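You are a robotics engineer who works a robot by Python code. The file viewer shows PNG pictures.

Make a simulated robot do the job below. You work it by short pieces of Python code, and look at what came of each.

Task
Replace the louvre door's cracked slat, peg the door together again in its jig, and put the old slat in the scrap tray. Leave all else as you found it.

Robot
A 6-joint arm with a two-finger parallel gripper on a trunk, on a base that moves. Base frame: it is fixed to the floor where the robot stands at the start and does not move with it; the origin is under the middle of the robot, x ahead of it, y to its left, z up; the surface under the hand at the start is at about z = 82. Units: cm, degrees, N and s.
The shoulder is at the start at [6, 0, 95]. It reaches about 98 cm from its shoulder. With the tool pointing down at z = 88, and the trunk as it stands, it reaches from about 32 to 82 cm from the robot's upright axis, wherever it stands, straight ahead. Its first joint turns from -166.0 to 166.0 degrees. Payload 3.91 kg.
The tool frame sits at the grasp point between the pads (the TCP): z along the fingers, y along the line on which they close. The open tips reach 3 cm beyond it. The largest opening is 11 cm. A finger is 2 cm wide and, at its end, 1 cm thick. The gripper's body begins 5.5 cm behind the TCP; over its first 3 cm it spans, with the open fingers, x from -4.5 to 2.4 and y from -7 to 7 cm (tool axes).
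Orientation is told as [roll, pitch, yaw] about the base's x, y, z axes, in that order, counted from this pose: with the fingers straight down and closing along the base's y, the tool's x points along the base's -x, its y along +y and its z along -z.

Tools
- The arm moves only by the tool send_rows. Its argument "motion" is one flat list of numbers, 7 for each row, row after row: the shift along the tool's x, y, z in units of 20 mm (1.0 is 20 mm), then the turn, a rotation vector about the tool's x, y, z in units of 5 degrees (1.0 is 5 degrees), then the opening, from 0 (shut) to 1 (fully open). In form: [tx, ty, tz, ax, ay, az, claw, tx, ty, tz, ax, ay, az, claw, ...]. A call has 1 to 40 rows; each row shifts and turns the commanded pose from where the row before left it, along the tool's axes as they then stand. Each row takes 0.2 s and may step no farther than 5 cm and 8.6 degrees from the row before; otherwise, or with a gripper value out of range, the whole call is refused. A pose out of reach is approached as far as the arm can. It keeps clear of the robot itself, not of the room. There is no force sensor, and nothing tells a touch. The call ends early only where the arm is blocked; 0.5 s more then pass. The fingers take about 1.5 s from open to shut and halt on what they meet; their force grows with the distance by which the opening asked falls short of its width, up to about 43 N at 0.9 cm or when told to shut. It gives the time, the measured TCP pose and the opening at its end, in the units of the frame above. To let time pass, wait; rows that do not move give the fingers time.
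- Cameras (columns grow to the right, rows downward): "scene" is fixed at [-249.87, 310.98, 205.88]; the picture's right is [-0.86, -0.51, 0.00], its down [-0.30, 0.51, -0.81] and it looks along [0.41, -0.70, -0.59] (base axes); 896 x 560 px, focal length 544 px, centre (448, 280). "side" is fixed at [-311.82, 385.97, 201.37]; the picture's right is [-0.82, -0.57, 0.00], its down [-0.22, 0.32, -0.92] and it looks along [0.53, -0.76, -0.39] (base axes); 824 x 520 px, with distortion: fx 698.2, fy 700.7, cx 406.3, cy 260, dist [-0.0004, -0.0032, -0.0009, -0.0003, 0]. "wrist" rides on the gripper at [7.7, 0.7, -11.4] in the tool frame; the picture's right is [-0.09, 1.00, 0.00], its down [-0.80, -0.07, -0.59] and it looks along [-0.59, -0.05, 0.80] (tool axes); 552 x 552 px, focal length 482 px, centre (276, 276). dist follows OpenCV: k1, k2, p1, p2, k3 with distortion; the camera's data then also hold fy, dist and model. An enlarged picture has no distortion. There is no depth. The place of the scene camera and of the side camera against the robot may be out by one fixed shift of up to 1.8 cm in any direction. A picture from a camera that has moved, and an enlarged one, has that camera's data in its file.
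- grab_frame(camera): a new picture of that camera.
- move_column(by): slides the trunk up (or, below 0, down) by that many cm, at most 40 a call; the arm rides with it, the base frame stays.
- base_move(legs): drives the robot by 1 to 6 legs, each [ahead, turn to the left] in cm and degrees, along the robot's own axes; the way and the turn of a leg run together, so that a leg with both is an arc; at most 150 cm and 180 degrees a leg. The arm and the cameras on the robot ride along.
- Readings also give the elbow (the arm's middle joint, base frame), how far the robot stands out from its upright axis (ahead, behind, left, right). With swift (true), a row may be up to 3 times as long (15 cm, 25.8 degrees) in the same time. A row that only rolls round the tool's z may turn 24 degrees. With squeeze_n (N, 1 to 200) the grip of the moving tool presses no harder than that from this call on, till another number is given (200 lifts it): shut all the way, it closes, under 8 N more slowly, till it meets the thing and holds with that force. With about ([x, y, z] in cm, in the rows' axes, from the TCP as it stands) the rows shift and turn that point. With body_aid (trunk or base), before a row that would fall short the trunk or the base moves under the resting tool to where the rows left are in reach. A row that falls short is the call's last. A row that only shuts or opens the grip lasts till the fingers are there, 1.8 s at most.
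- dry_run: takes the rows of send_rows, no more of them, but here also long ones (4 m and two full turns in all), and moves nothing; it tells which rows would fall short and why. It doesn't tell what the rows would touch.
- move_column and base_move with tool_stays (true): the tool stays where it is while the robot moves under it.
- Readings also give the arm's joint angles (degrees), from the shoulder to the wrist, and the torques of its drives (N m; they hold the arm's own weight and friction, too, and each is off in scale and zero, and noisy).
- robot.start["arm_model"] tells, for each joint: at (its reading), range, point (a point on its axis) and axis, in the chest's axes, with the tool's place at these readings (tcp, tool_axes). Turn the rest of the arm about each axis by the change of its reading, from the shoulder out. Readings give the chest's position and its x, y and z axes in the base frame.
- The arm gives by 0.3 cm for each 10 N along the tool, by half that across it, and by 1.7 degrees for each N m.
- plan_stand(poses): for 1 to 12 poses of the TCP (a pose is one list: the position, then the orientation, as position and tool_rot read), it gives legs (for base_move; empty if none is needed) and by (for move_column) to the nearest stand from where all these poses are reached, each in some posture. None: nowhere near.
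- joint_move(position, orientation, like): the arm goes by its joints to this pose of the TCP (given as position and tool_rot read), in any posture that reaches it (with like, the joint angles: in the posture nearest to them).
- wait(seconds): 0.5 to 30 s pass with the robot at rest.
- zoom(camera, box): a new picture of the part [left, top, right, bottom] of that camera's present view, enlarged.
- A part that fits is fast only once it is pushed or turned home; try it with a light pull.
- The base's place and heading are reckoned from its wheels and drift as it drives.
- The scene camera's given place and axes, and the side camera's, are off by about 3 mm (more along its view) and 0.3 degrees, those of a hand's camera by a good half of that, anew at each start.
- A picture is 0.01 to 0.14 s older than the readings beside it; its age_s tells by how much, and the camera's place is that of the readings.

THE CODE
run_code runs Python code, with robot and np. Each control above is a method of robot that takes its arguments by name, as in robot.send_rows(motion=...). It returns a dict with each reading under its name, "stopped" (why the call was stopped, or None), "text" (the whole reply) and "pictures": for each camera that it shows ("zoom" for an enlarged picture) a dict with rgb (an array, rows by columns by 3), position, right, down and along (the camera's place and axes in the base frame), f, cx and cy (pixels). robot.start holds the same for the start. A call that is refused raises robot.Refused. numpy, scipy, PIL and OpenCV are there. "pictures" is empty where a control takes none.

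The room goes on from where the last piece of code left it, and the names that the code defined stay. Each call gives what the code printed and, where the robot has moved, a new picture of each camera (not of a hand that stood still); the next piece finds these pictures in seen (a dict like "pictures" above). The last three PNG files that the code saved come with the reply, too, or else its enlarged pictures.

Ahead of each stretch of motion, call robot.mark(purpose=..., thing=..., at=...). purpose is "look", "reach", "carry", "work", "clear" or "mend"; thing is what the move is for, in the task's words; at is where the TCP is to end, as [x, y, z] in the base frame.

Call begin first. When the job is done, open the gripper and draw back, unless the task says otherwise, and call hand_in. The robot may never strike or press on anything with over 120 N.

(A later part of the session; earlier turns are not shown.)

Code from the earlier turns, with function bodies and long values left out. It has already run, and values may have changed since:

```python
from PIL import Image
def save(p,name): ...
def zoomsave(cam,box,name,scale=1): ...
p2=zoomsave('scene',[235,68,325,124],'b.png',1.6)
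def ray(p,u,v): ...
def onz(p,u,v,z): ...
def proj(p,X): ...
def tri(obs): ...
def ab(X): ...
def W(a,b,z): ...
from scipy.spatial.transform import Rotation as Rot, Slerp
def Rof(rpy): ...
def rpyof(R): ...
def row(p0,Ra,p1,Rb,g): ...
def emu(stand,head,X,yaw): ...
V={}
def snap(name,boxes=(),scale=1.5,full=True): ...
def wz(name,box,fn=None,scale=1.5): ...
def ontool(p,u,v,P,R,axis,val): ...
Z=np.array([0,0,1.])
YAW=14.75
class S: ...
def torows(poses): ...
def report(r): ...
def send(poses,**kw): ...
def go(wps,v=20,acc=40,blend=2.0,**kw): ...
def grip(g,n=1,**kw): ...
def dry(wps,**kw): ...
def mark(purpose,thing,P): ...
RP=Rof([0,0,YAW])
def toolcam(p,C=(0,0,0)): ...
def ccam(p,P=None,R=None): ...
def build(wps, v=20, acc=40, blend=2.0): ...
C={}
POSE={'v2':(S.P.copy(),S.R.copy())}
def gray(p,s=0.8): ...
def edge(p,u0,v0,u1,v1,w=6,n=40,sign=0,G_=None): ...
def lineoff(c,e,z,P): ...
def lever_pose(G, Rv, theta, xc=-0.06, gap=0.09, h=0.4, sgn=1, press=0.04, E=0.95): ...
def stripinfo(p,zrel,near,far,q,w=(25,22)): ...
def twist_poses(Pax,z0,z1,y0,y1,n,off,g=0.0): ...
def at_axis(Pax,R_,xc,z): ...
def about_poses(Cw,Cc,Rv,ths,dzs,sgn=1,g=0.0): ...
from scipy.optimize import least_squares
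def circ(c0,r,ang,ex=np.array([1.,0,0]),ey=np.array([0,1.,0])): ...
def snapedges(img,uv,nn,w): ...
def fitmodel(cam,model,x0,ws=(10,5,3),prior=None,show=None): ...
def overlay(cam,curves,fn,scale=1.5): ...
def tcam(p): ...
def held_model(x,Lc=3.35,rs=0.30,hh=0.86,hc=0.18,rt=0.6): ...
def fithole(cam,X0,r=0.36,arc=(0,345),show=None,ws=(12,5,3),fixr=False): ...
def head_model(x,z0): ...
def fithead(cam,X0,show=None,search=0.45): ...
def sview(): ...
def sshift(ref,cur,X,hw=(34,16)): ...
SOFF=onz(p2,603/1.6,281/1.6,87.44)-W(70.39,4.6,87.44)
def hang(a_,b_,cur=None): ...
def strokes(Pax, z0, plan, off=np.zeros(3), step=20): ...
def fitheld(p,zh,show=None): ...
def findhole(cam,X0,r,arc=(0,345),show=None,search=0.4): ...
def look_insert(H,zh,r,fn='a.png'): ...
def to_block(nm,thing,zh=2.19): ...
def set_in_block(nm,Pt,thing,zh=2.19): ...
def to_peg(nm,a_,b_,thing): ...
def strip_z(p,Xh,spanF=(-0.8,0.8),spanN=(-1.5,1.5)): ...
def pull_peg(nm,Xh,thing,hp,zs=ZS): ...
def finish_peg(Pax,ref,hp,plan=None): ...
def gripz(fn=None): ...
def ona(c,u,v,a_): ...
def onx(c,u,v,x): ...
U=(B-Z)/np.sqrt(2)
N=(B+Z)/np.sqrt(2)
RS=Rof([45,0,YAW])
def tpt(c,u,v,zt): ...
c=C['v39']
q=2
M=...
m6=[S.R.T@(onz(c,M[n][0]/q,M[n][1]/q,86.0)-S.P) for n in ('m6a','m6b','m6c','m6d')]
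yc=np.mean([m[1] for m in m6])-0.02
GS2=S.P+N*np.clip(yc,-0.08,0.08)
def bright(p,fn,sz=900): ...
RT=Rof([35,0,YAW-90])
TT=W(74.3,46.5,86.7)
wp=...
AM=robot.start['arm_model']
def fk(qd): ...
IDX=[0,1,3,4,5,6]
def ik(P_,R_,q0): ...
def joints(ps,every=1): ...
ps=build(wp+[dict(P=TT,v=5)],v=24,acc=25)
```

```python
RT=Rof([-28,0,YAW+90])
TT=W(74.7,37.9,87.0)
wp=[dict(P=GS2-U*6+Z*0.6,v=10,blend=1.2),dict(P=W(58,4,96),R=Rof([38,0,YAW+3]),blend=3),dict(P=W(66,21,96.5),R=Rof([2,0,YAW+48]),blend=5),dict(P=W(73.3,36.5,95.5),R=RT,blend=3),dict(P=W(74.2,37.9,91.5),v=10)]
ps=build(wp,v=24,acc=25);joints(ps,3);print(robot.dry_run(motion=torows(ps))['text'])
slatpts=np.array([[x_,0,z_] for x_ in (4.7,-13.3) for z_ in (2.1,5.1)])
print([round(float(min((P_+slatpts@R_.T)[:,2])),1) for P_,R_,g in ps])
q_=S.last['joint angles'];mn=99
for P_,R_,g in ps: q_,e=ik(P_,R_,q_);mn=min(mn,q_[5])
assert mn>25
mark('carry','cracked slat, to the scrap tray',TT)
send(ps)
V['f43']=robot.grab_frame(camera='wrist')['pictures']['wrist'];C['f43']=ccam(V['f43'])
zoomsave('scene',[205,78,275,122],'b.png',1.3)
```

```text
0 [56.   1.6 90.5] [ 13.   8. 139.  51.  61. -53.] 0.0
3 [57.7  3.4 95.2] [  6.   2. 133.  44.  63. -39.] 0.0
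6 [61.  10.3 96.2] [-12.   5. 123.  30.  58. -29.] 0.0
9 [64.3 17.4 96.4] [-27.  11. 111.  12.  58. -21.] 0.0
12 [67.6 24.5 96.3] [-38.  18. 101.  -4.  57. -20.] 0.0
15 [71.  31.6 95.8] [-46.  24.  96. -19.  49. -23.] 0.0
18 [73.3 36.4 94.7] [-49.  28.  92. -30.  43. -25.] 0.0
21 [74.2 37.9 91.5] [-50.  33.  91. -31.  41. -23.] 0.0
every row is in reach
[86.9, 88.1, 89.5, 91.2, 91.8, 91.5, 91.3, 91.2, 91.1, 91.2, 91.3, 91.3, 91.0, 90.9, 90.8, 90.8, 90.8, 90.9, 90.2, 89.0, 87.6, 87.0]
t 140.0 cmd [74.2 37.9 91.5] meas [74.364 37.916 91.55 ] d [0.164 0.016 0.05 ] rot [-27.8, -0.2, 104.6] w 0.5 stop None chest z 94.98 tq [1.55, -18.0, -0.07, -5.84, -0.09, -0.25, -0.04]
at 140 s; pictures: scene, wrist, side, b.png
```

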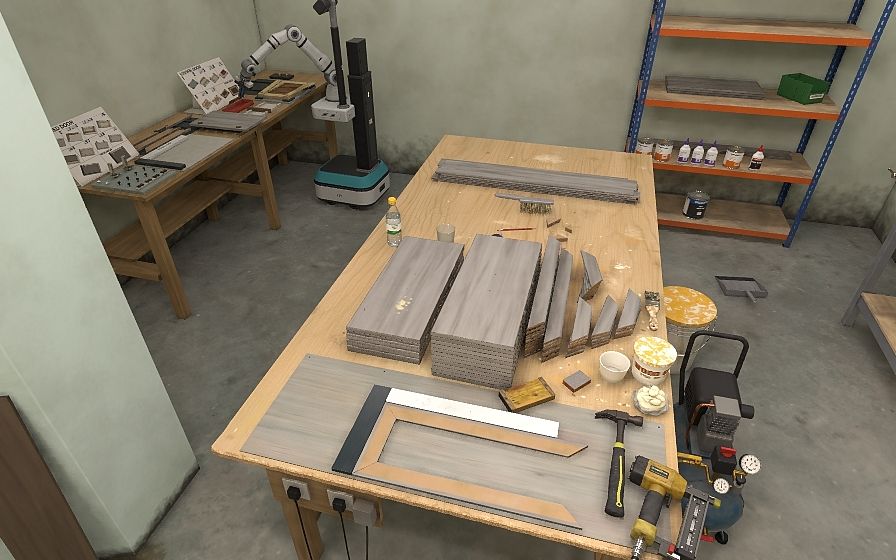

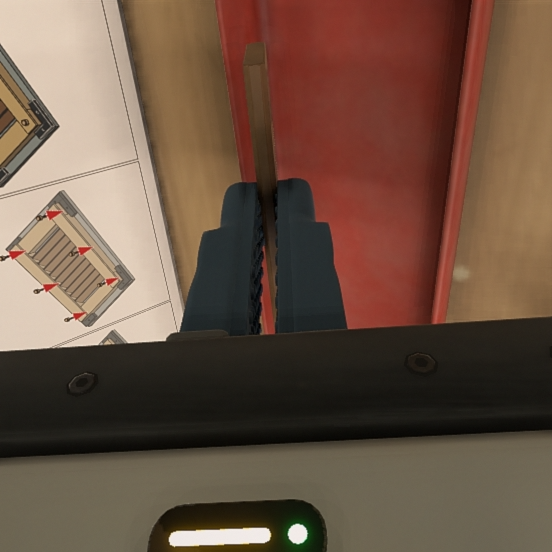

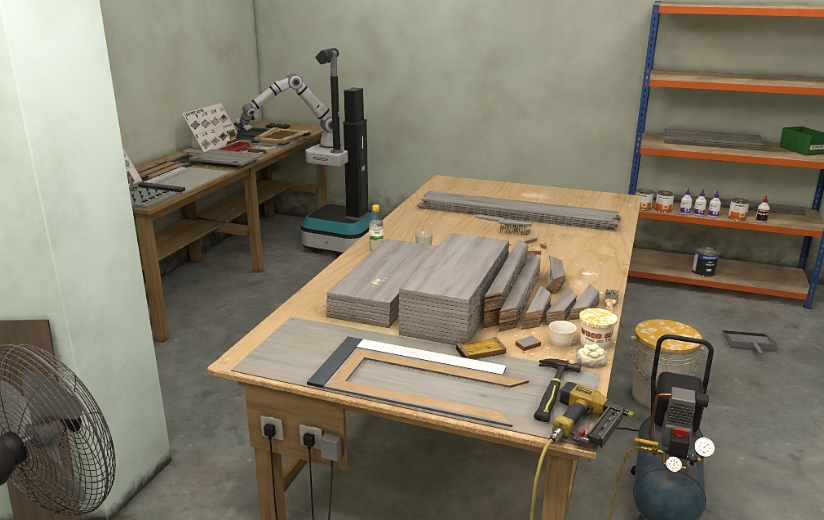

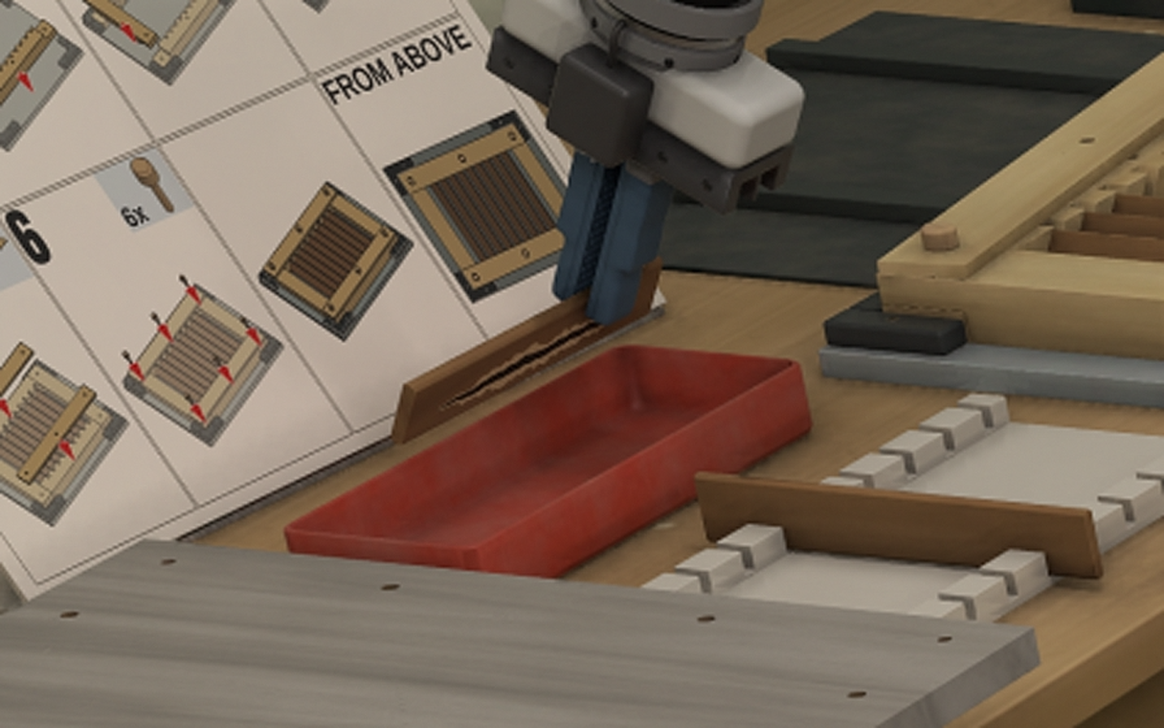

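```python
c=C['f43']
for z in (84.7,85.0):
    print(z,[ab(onz(c,*uv,z))[:2].round(2).tolist() for uv in ((216,0),(238,175),(472,0),(432,320))],'outer near foot',ab(onz(c,494,0,82))[:2])
c=C['f38']
print('tray end',[ab(onz(c,*uv,84.8))[:2].round(2).tolist() for uv in ((490,228),(476,301))],[ab(onz(c,*uv,82))[:2].round(2).tolist() for uv in ((464,212),(458,285))])
print('slat ends',[ab(TT+RT@np.array([x_,0,5.05])).round(2) for x_ in (4.7,-13.3)])
```

```text
84.7 [[79.49, 32.38], [79.65, 39.18], [70.75, 32.58], [70.63, 44.71]] outer near foot [70.496 32.985]
85.0 [[79.28, 32.35], [79.43, 39.02], [70.7, 32.54], [70.58, 44.44]] outer near foot [70.496 32.985]
tray end [[70.88, 31.06], [79.05, 31.28]] [[70.63, 31.86], [79.67, 33.24]]
slat ends [array([77.07, 33.2 , 82.54]), array([77.07, 51.2 , 82.54])]
at 140 s; pictures: none, as the robot has not moved
```

```python
TT=W(74.2,38.4,87.05)
mark('carry','cracked slat, into the scrap tray',TT)
go([dict(P=TT+Z*1.0,v=8),dict(P=TT,v=3)],blend=0.3)
zoomsave('scene',[205,78,275,122],'b.png',1.0)
mark('clear','cracked slat',TT-RT[:,2]*5)
grip(0.17)
go([dict(P=TT-RT[:,2]*3.5,v=4)])
zoomsave('scene',[205,78,275,122],'c.png',1.0)
for nm,pp,uvs in (('scene',p2,((570/1.6,652/1.6),(190/1.6,617/1.6))),):
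    print([ab(onz(pp,*uv,85.3)-SOFF).round(2) for uv in uvs],[ab(onz(pp,*uv,82.4)-SOFF).round(2) for uv in ((578/1.6,716/1.6),(197/1.6,680/1.6))])
```

```text
t 141.2 cmd [74.2  38.4  87.05] meas [74.442 38.33  87.01 ] d [ 0.242 -0.07  -0.04 ] rot [-27.7, -0.2, 104.7] w 0.5 stop None chest z 94.97 tq [1.04, -19.34, 0.1, -5.57, -0.21, -0.17, 0.01]
t 141.8 cmd [74.2  38.4  87.05] meas [74.437 38.352 87.   ] d [ 0.237 -0.048 -0.05 ] rot [-27.9, 0.3, 104.6] w 1.91 stop None chest z 94.98 tq [1.38, -18.48, -0.17, -5.76, -0.1, -0.09, 0.02]
t 143.3 cmd [72.557 38.4   90.14 ] meas [72.697 38.417 90.05 ] d [ 0.14   0.017 -0.09 ] rot [-27.8, 0.3, 104.6] w 1.91 stop None chest z 94.97 tq [1.39, -17.79, -0.08, -6.2, -0.11, -0.08, -0.03]
[array([48.46, 45.51, 85.3 ]), array([66.36, 45.87, 85.3 ])] [array([48.94, 45.09, 82.4 ]), array([67.01, 45.43, 82.4 ])]
at 143 s; pictures: scene, wrist, side, b.png, c.png
```

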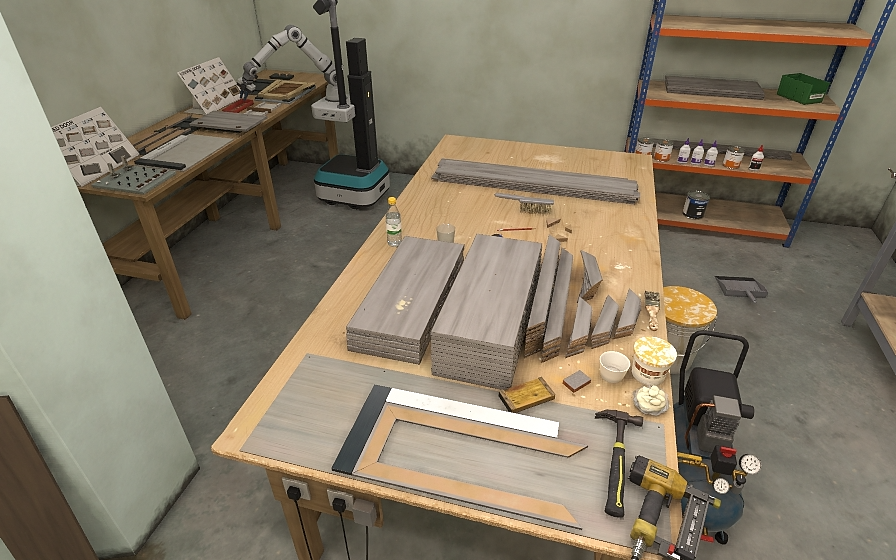

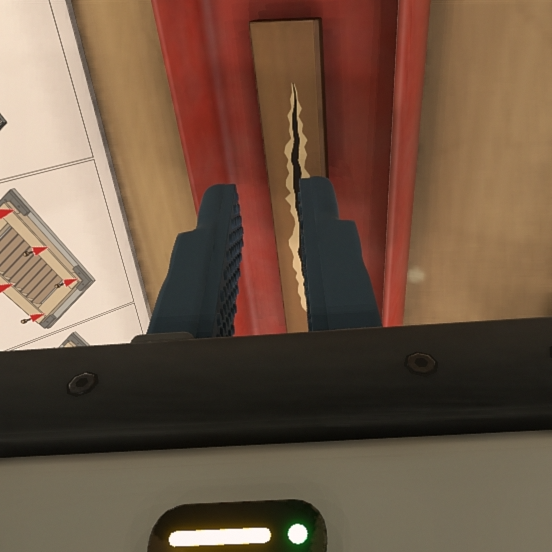

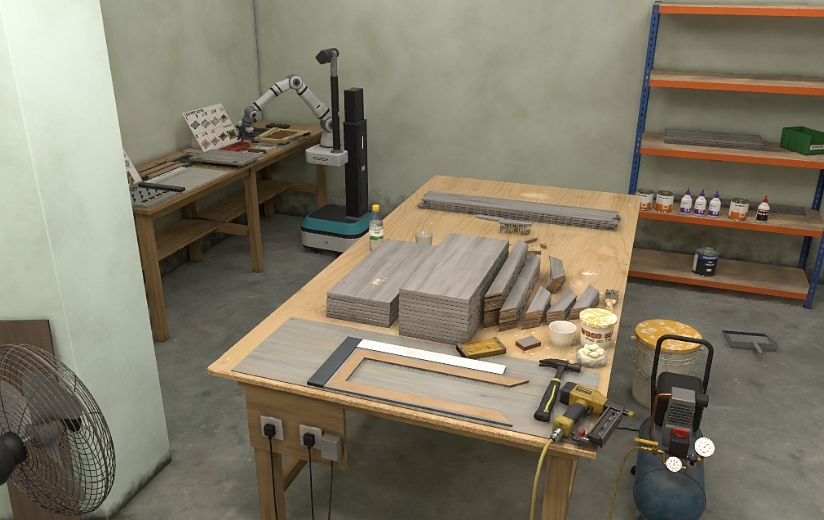

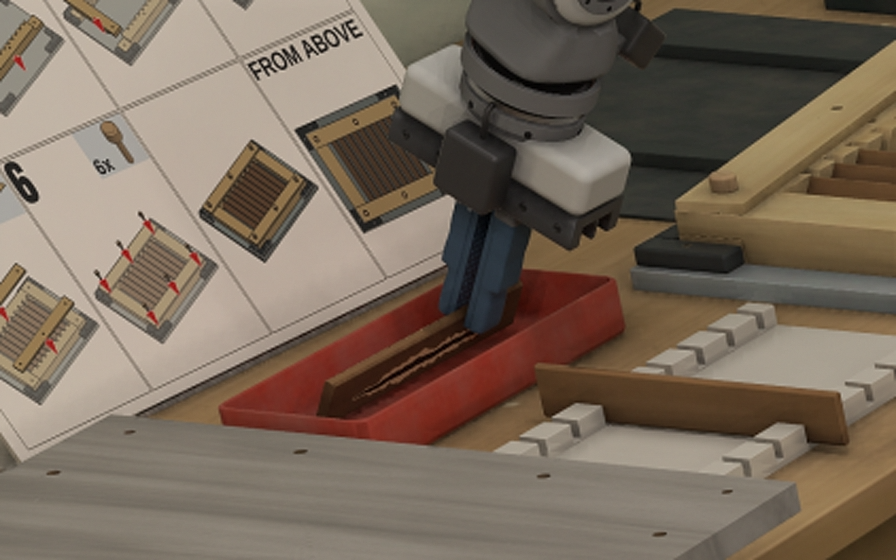

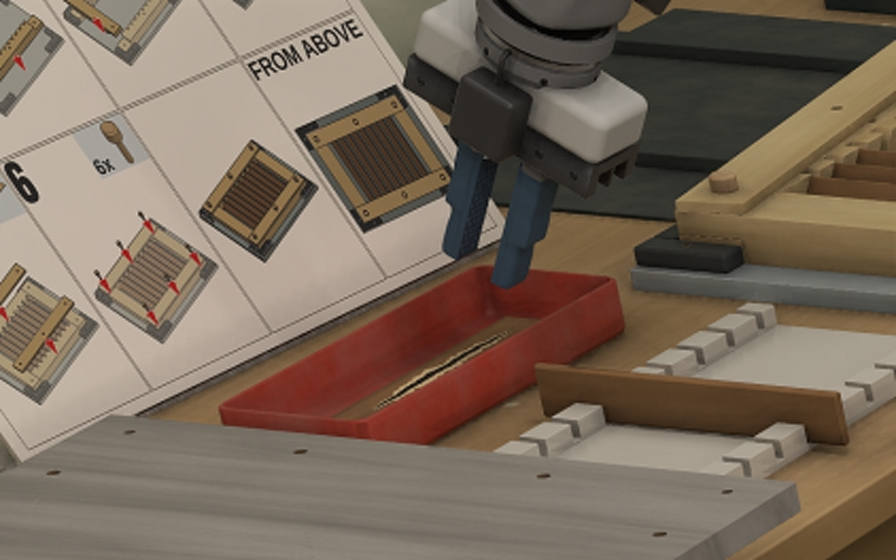

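```python
T=W(53.2,45.3,90.8)
wp=[dict(P=S.P-RT[:,2]*4,v=12,blend=2),dict(P=T+Z*3,R=RP,g=0.17,blend=2.5),dict(P=T,v=7)]
ps=build(wp,v=26,acc=25);joints(ps,4);print(robot.dry_run(motion=torows(ps))['text'])
mark('reach','new slat',np.r_[T[:2],87.4])
send(ps)
V['f44']=robot.grab_frame(camera='wrist')['pictures']['wrist'];C['f44']=ccam(V['f44'])
wz('v44',[165,0,385,220],None);C['v44']=ccam(V['v44']);bright(V['v44'],'a.png',1104)
```

```text
0 [72.2 38.4 90.8] [-51.  32.  93. -33.  40. -19.] 0.0
4 [68.1 39.4 93.7] [-55.  29.  92. -28.  49.  -8.] 0.0
8 [61.4 42.1 93.7] [-59.  30.  88. -16.  60.  22.] 0.0
12 [55.1 44.5 93.8] [-62.  29.  89.  -4.  63.  51.] 0.0
16 [53.2 45.3 91.5] [-63.  30.  91.  -0.  59.  60.] 0.0
17 [53.2 45.3 90.8] [-63.  30.  92.  -0.  58.  60.] 0.0
every row is in reach
Traceback (most recent call last):
  File "code67", line 6, in <module>
    send(ps)
    ~~~~^^^^
  File "code10", line 43, in send
    r=robot.send_rows(motion=torows(ch),**kw)
Refused: row 6 steps farther than a row can; nothing moved
at 143 s; pictures: scene, wrist, side
```

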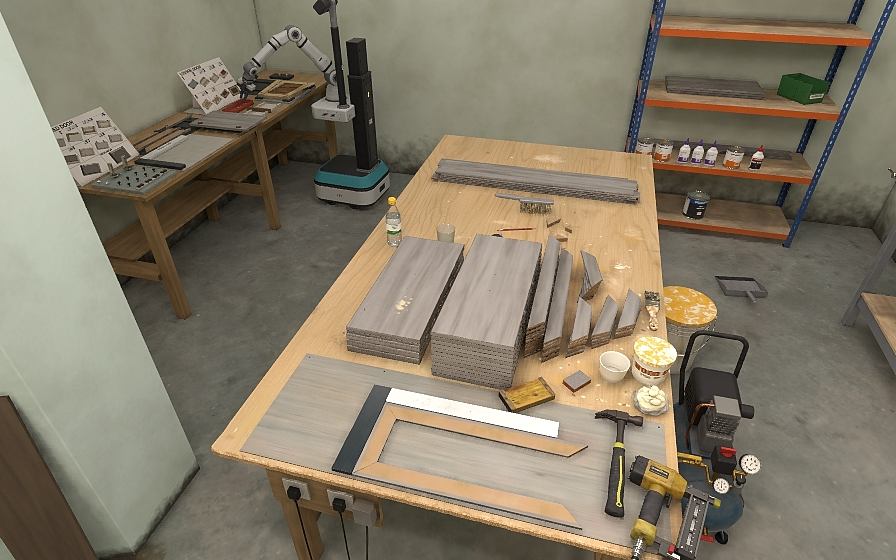

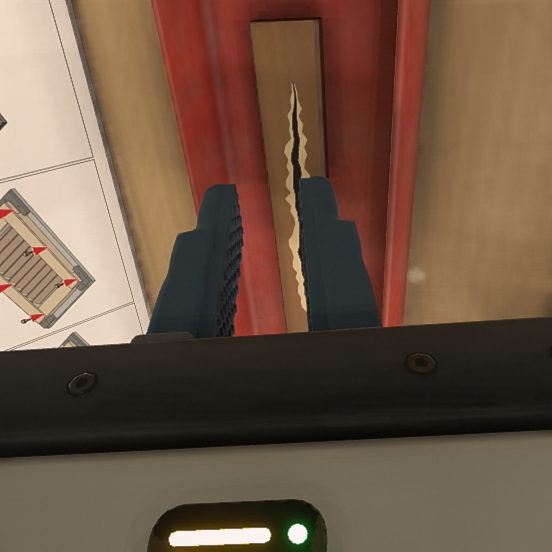

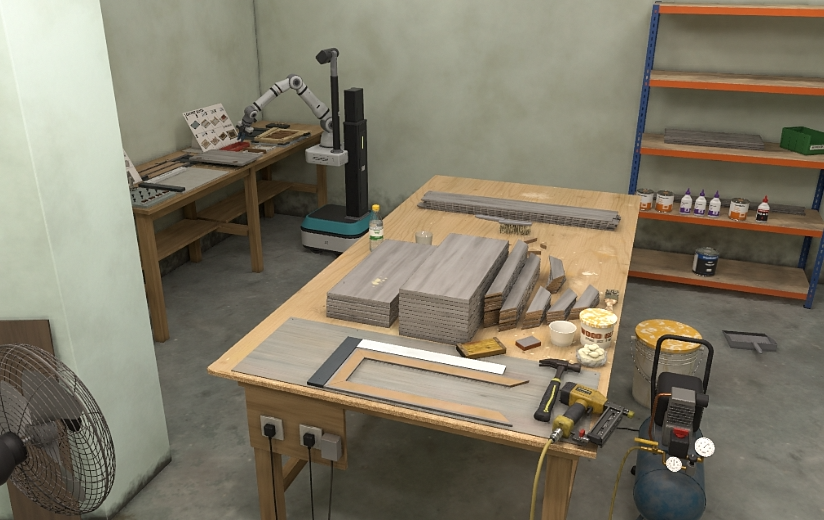

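```python
go(wp,v=23,acc=25)
V['f44']=robot.grab_frame(camera='wrist')['pictures']['wrist'];C['f44']=ccam(V['f44'])
wz('v44',[165,0,385,220],None);C['v44']=ccam(V['v44']);bright(V['v44'],'a.png',1104)
```

```text
t 147.4 cmd [53.2 45.3 90.8] meas [53.393 45.495 90.69 ] d [ 0.193  0.195 -0.11 ] rot [-0.2, 0.3, 14.7] w 1.91 stop None chest z 94.97 tq [1.59, -17.52, -0.13, -5.48, 0.25, -0.01, -0.02]
at 147 s; pictures: scene, wrist, side, a.png
```

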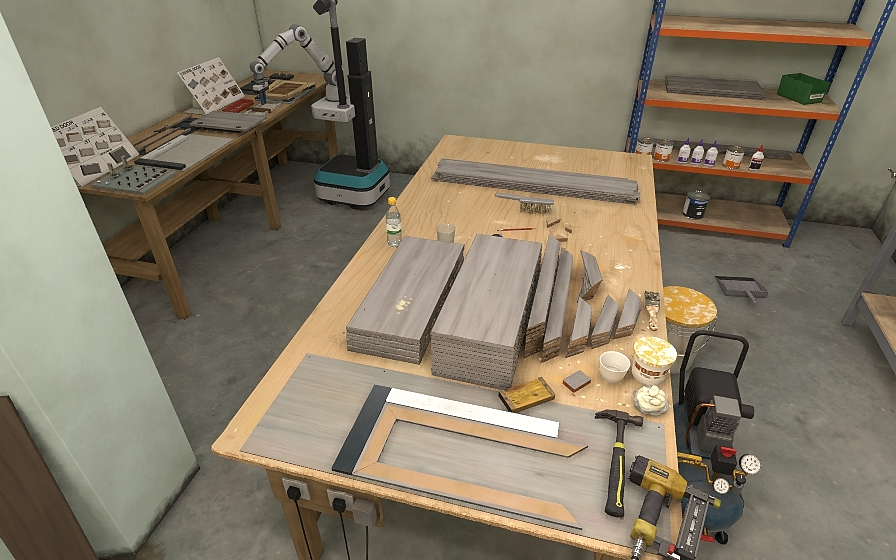

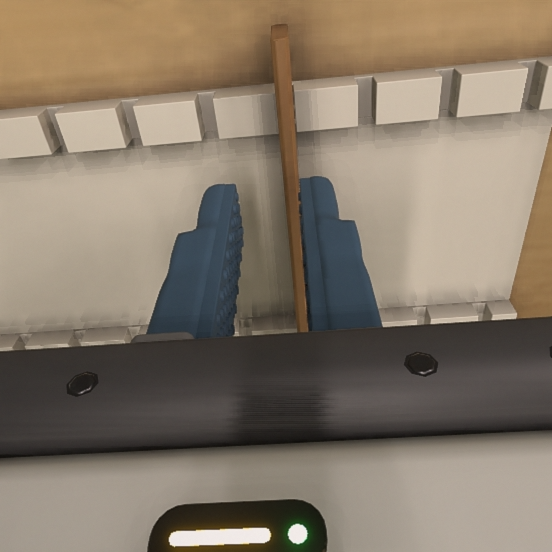

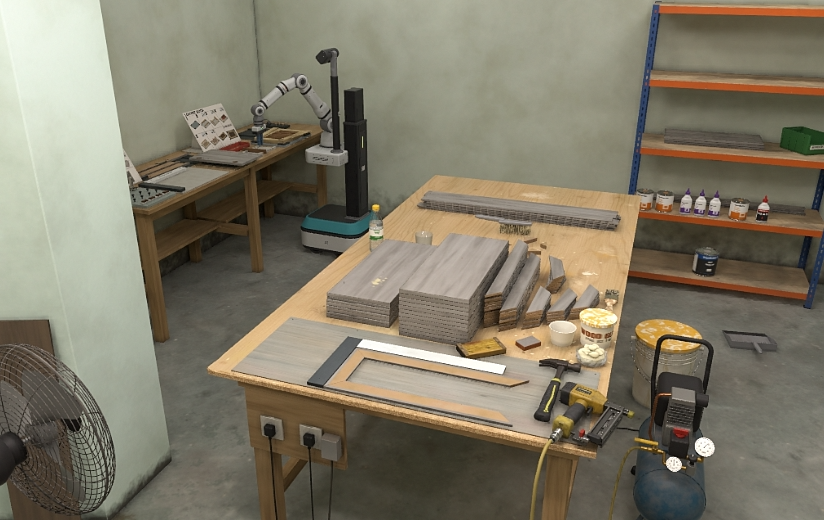

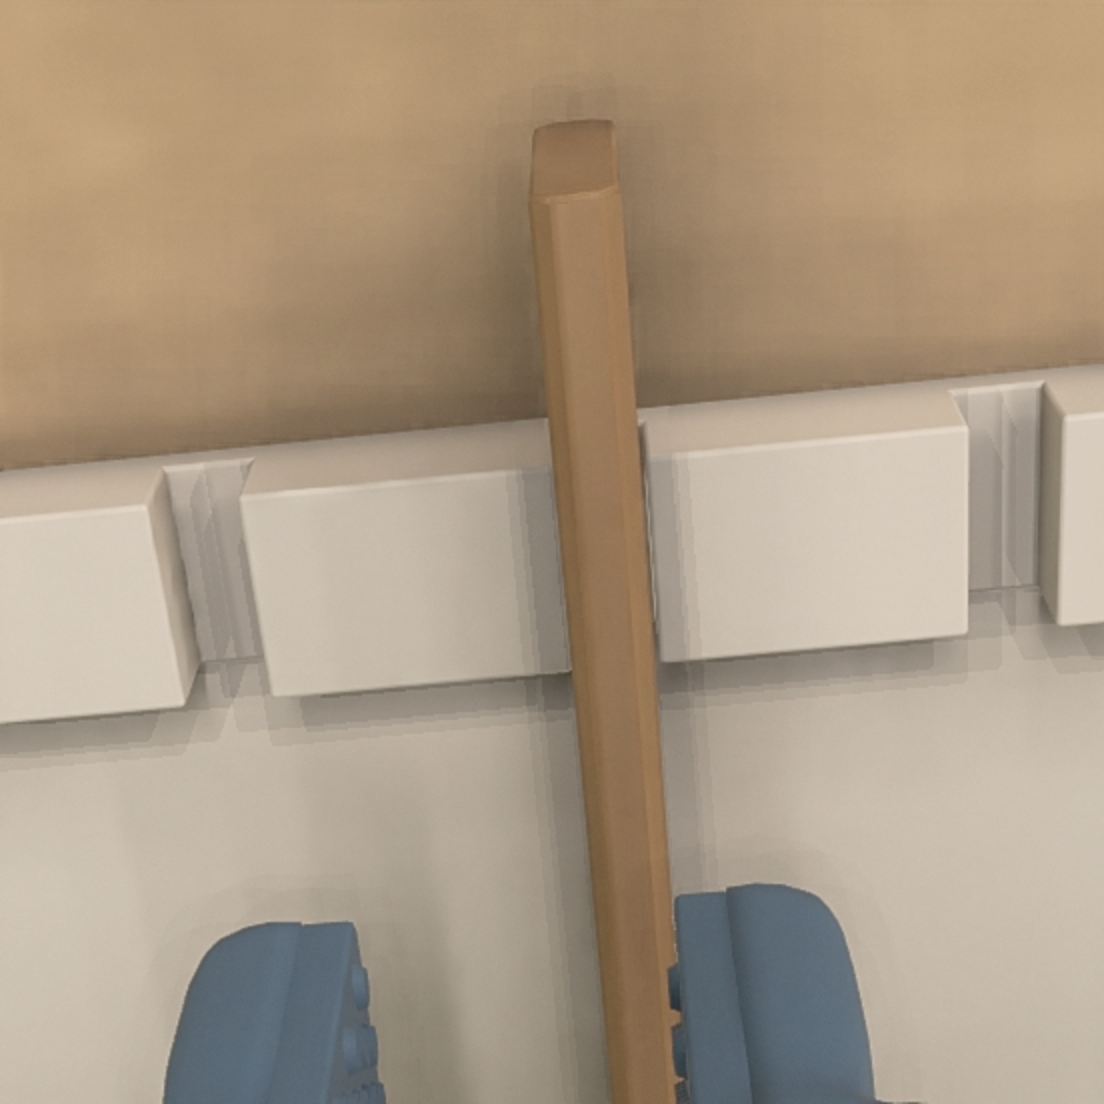

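```python
c=C['v44'];q=2;p=V['v44']
eL=edge(p,*(np.array((533,230,610,1090))/q),w=4);eR=edge(p,*(np.array((626,230,668,860))/q),w=4)
for z in (85.0,85.2):
    print(z,'end top',ab(onz(c,575/q,199/q,z+.1)),'L',[ab(onz(c,*eL[i],z)).round(3) for i in (0,1)],'R',[ab(onz(c,*eR[i],z)).round(3) for i in (0,1)])
print('end bottom',[ab(onz(c,573/q,123/q,z)) for z in (82.3,82.4,82.6)])
print('rack foot',ab(onz(c,400/q,432/q,82)),'slot floor',[ab(onz(c,210/q,462/q,z)) for z in (82.3,82.4,82.5)],ab(onz(c,210/q,449/q,82)))
# old slat in the hand, as reference
ct=tcam(V['v42'])
for zt in (2.1,2.2): print('old top',tpt(ct,218,151,zt),'old bottom',[tpt(ct,218,99,zt+w_) for w_ in (2.7,2.9)])
bright(V['v42'],'a.png',1104)
co=ccam(V['f44'],W(72.557,38.4,90.14),RT)
```

```text
85.0 end top [48.666 46.005 85.1  ] L [array([48.843, 45.725, 85.   ]), array([55.235, 45.72 , 85.   ])] R [array([48.896, 46.302, 85.   ]), array([53.294, 46.34 , 85.   ])]
85.2 end top [48.63  46.007 85.3  ] L [array([48.805, 45.73 , 85.2  ]), array([55.121, 45.725, 85.2  ])] R [array([48.857, 46.3  , 85.2  ]), array([53.203, 46.337, 85.2  ])]
end bottom [array([48.671, 46.008, 82.3  ]), array([48.655, 46.008, 82.4  ]), array([48.624, 46.01 , 82.6  ])]
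rack foot [50.804 44.441 82.   ] slot floor [array([50.82 , 42.938, 82.3  ]), array([50.793, 42.954, 82.4  ]), array([50.766, 42.97 , 82.5  ])] [50.799 42.906 82.   ]
old top [4.635 0.042 2.1  ] old bottom [array([ 4.672, -0.049,  4.8  ]), array([ 4.635, -0.06 ,  5.   ])]
old top [4.612 0.036 2.2  ] old bottom [array([ 4.653, -0.055,  4.9  ]), array([ 4.616, -0.066,  5.1  ])]
at 147 s; pictures: a.png
```

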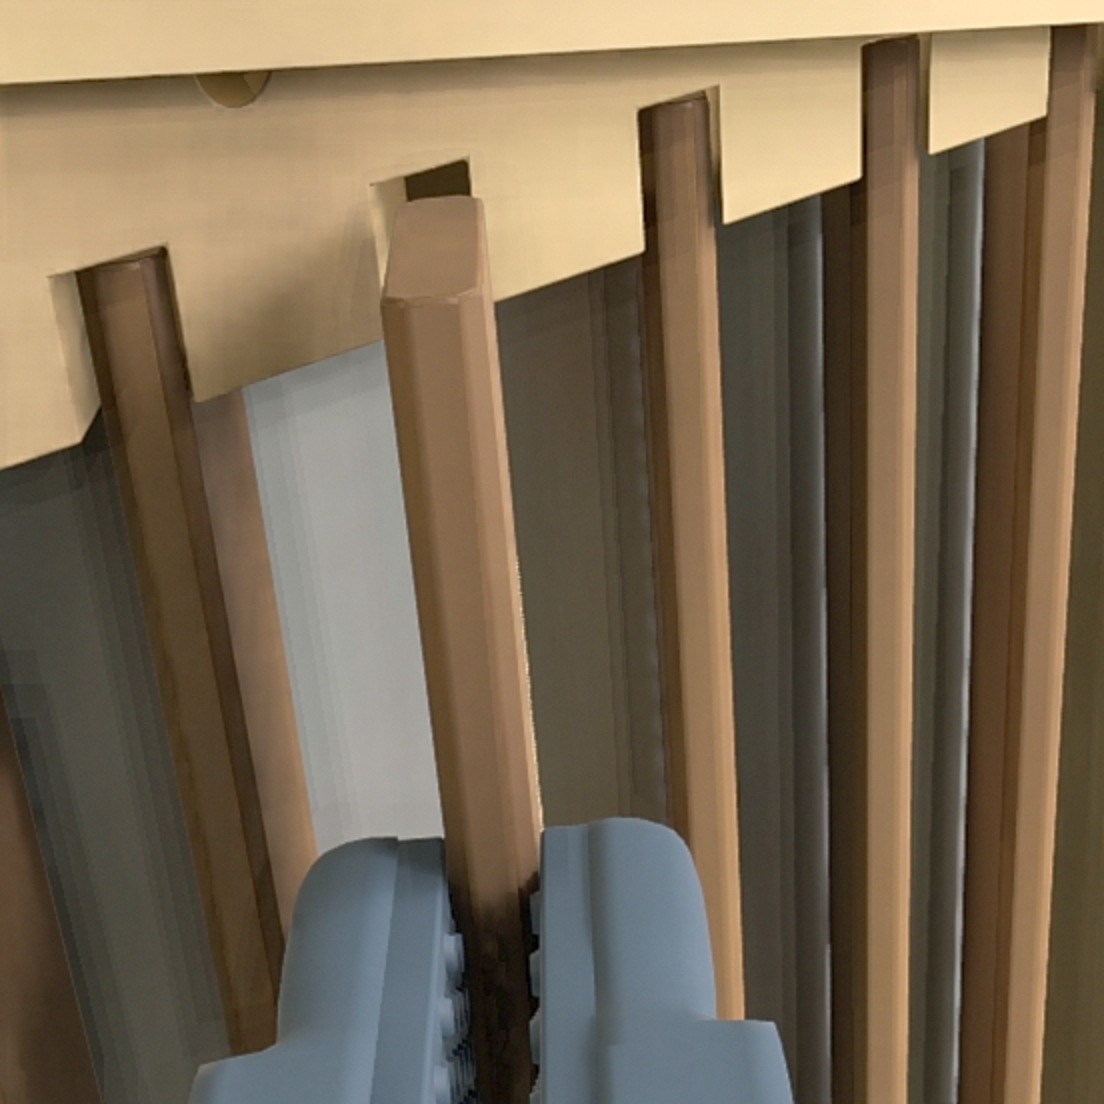

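```python
GN=W(53.24,46.05,87.4)
mark('reach','new slat',GN)
go([dict(P=GN+Z*1.8,v=5),dict(P=GN,v=4)],blend=0.6)
wz('v45',[160,0,400,240],None);C['v45']=ccam(V['v45']);bright(V['v45'],'a.png',828)
ct=tcam(V['v45']);p=V['v45']
u=proj(ct,np.array([[4.2,-.3,2.25],[1.8,-.3,2.25],[4.2,.3,2.25],[1.8,.3,2.25]]))
eL=edge(p,*u[0],*u[1],w=14,sign=1);eR=edge(p,*u[2],*u[3],w=14,sign=-1)
print([tpt(ct,*e[i],2.25) for e in (eL,eR) for i in (0,1)])
zoomsave('scene',[240,92,275,114],'b.png',1.2)
```

```text
t 148.9 cmd [53.24 46.05 87.4 ] meas [53.352 46.085 87.36 ] d [ 0.112  0.035 -0.04 ] rot [-0.2, 0.3, 14.7] w 1.91 stop None chest z 94.97 tq [1.37, -18.19, -0.08, -5.82, 0.28, 0.11, 0.0]
[array([ 4.198, -0.346,  2.25 ]), array([ 1.799, -0.33 ,  2.25 ]), array([4.2  , 0.385, 2.25 ]), array([1.801, 0.378, 2.25 ])]
at 149 s; pictures: scene, wrist, side, a.png, b.png
```

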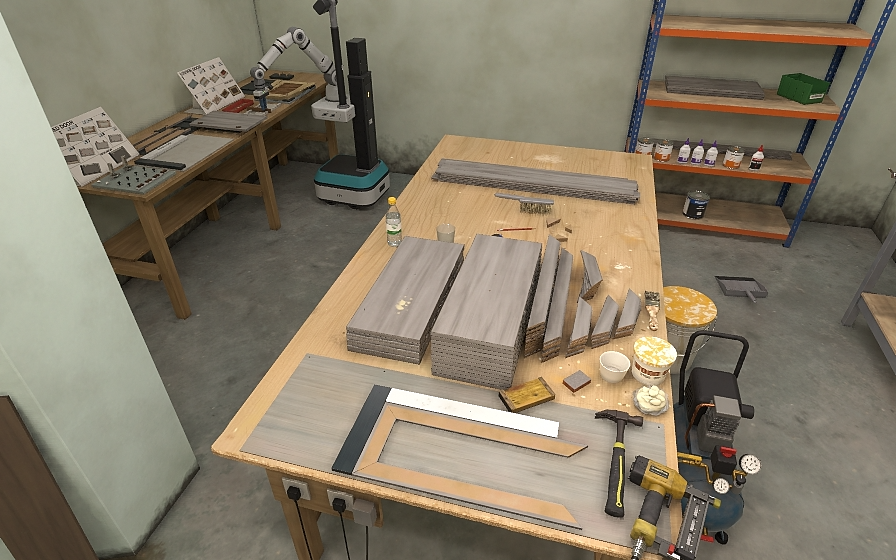

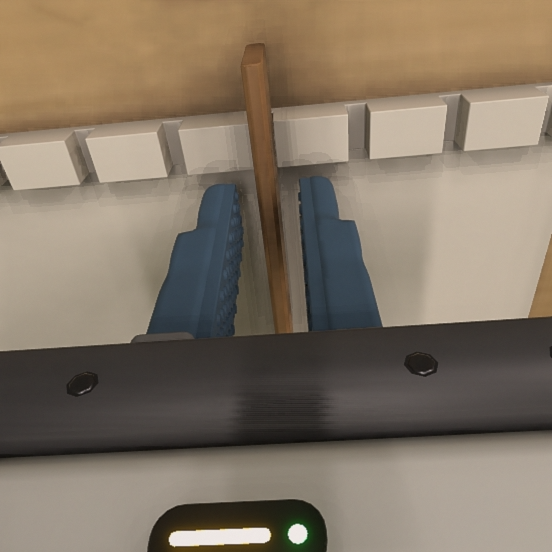

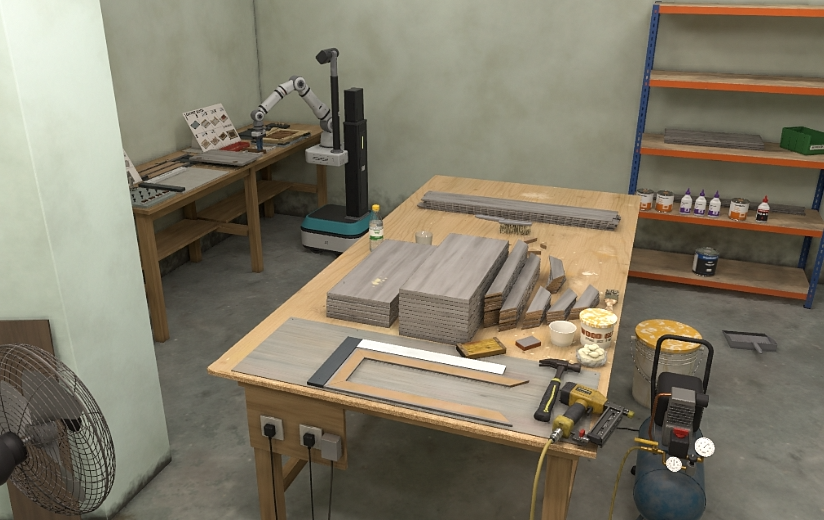

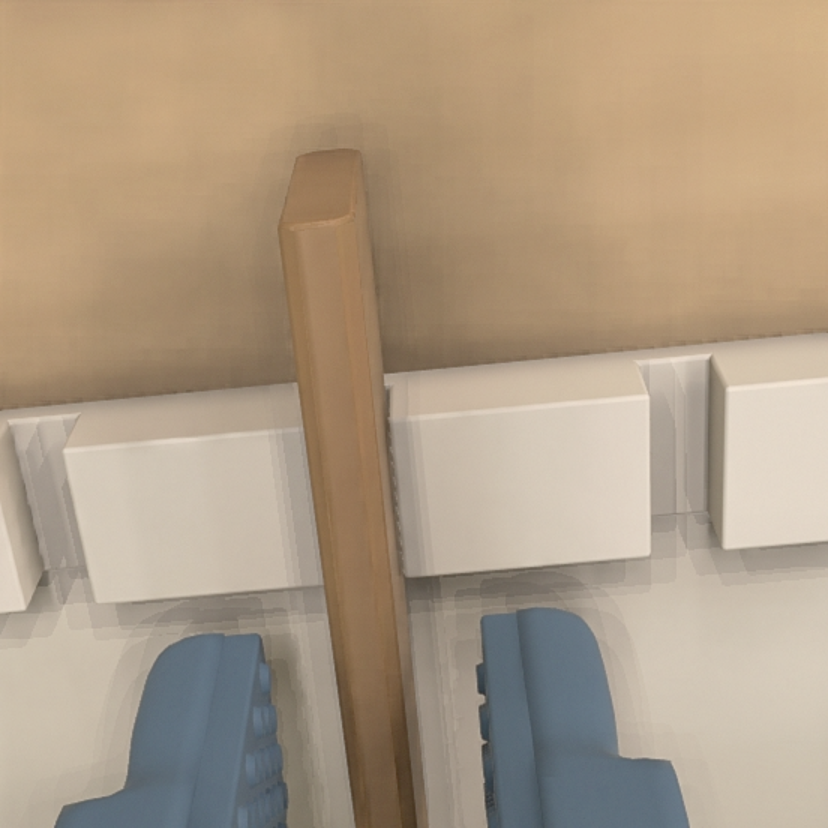

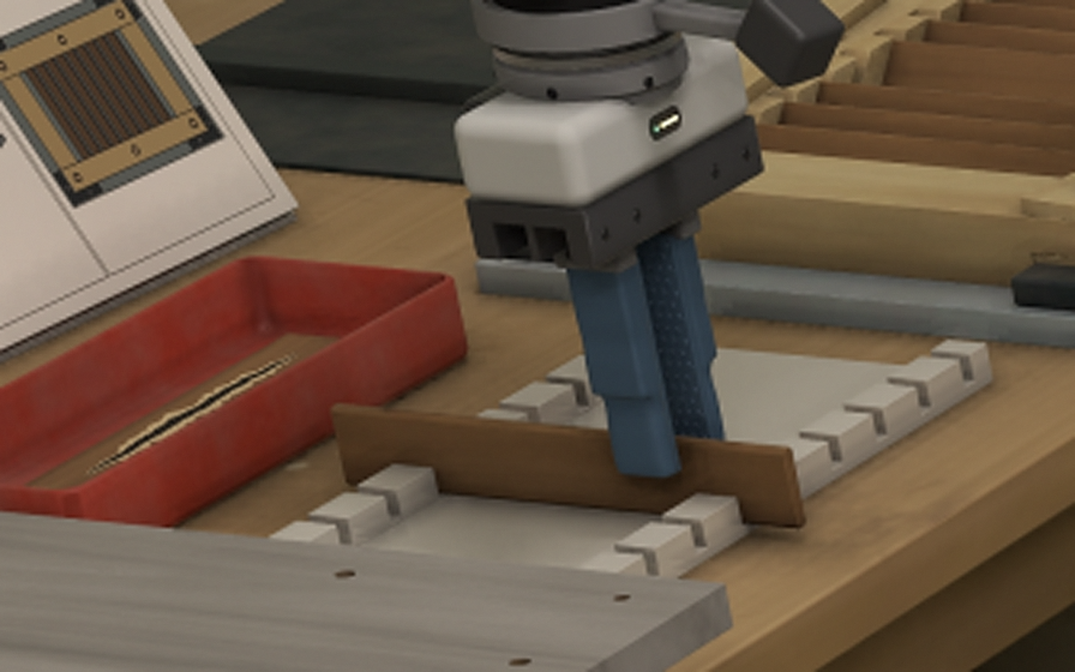

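```python
mark('reach','new slat',GN)
grip(0.0,squeeze_n=30)
PRE=GS2-U*4.3+N*0.03
wp=[dict(P=GN+Z*2.0,v=5,blend=0.2),dict(P=GN+Z*7.5,v=15,blend=3),dict(P=W(55.6,12,95.2),R=Rof([33,0,YAW]),blend=5),dict(P=PRE-U*4.2,R=RS,blend=3),dict(P=PRE,v=4)]
ps=build(wp,v=22,acc=22);joints(ps,5);print(robot.dry_run(motion=torows(ps))['text'])
print([round(float(min((P_+slatpts@R_.T)[:,2])),1) for P_,R_,g in ps])
mark('carry','new slat, to its slots',GS2)
send(ps)
wz('v46',[160,0,400,240],None);C['v46']=ccam(V['v46']);bright(V['v46'],'a.png',1104)
zoomsave('scene',[262,72,307,100],'b.png',1.2)
```

```text
t 150.1 cmd [53.24 46.05 87.4 ] meas [53.377 46.141 87.54 ] d [0.137 0.091 0.14 ] rot [-0.2, 0.2, 14.7] w 0.49 stop None chest z 94.98 tq [1.06, -17.5, 0.05, -5.53, 0.22, 0.09, 0.01]
0 [53.2 46.  88. ] [-63.  33.  92.   0.  55.  60.] 0.0
5 [53.4 43.2 94.9] [-61.  24.  94.   2.  59.  57.] 0.0
10 [54.9 22.2 95.1] [-34.   1. 129.  30.  42.   9.] 0.0
15 [55.9  2.6 93.9] [ 10.   2. 138.  47.  62. -44.] 0.0
20 [56.   0.3 91.8] [ 15.   7. 138.  49.  63. -52.] 0.0
23 [56.   1.6 90.3] [ 13.   8. 139.  51.  61. -54.] 0.0
every row is in reach
[82.9, 83.9, 85.0, 86.8, 88.9, 89.8, 89.9, 90.0, 90.1, 90.2, 90.4, 90.6, 90.7, 90.6, 90.3, 90.0, 89.8, 89.4, 89.0, 88.6, 88.2, 87.7, 87.1, 86.7]
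t 155.3 cmd [56.     1.634 90.327] meas [56.173  1.735 90.35 ] d [0.173 0.101 0.023] rot [44.9, 0.2, 14.5] w 0.49 stop None chest z 94.97 tq [1.8, -9.22, -0.12, -3.5, 0.69, 0.81, 0.02]
at 155 s; pictures: scene, wrist, side, a.png, b.png
```

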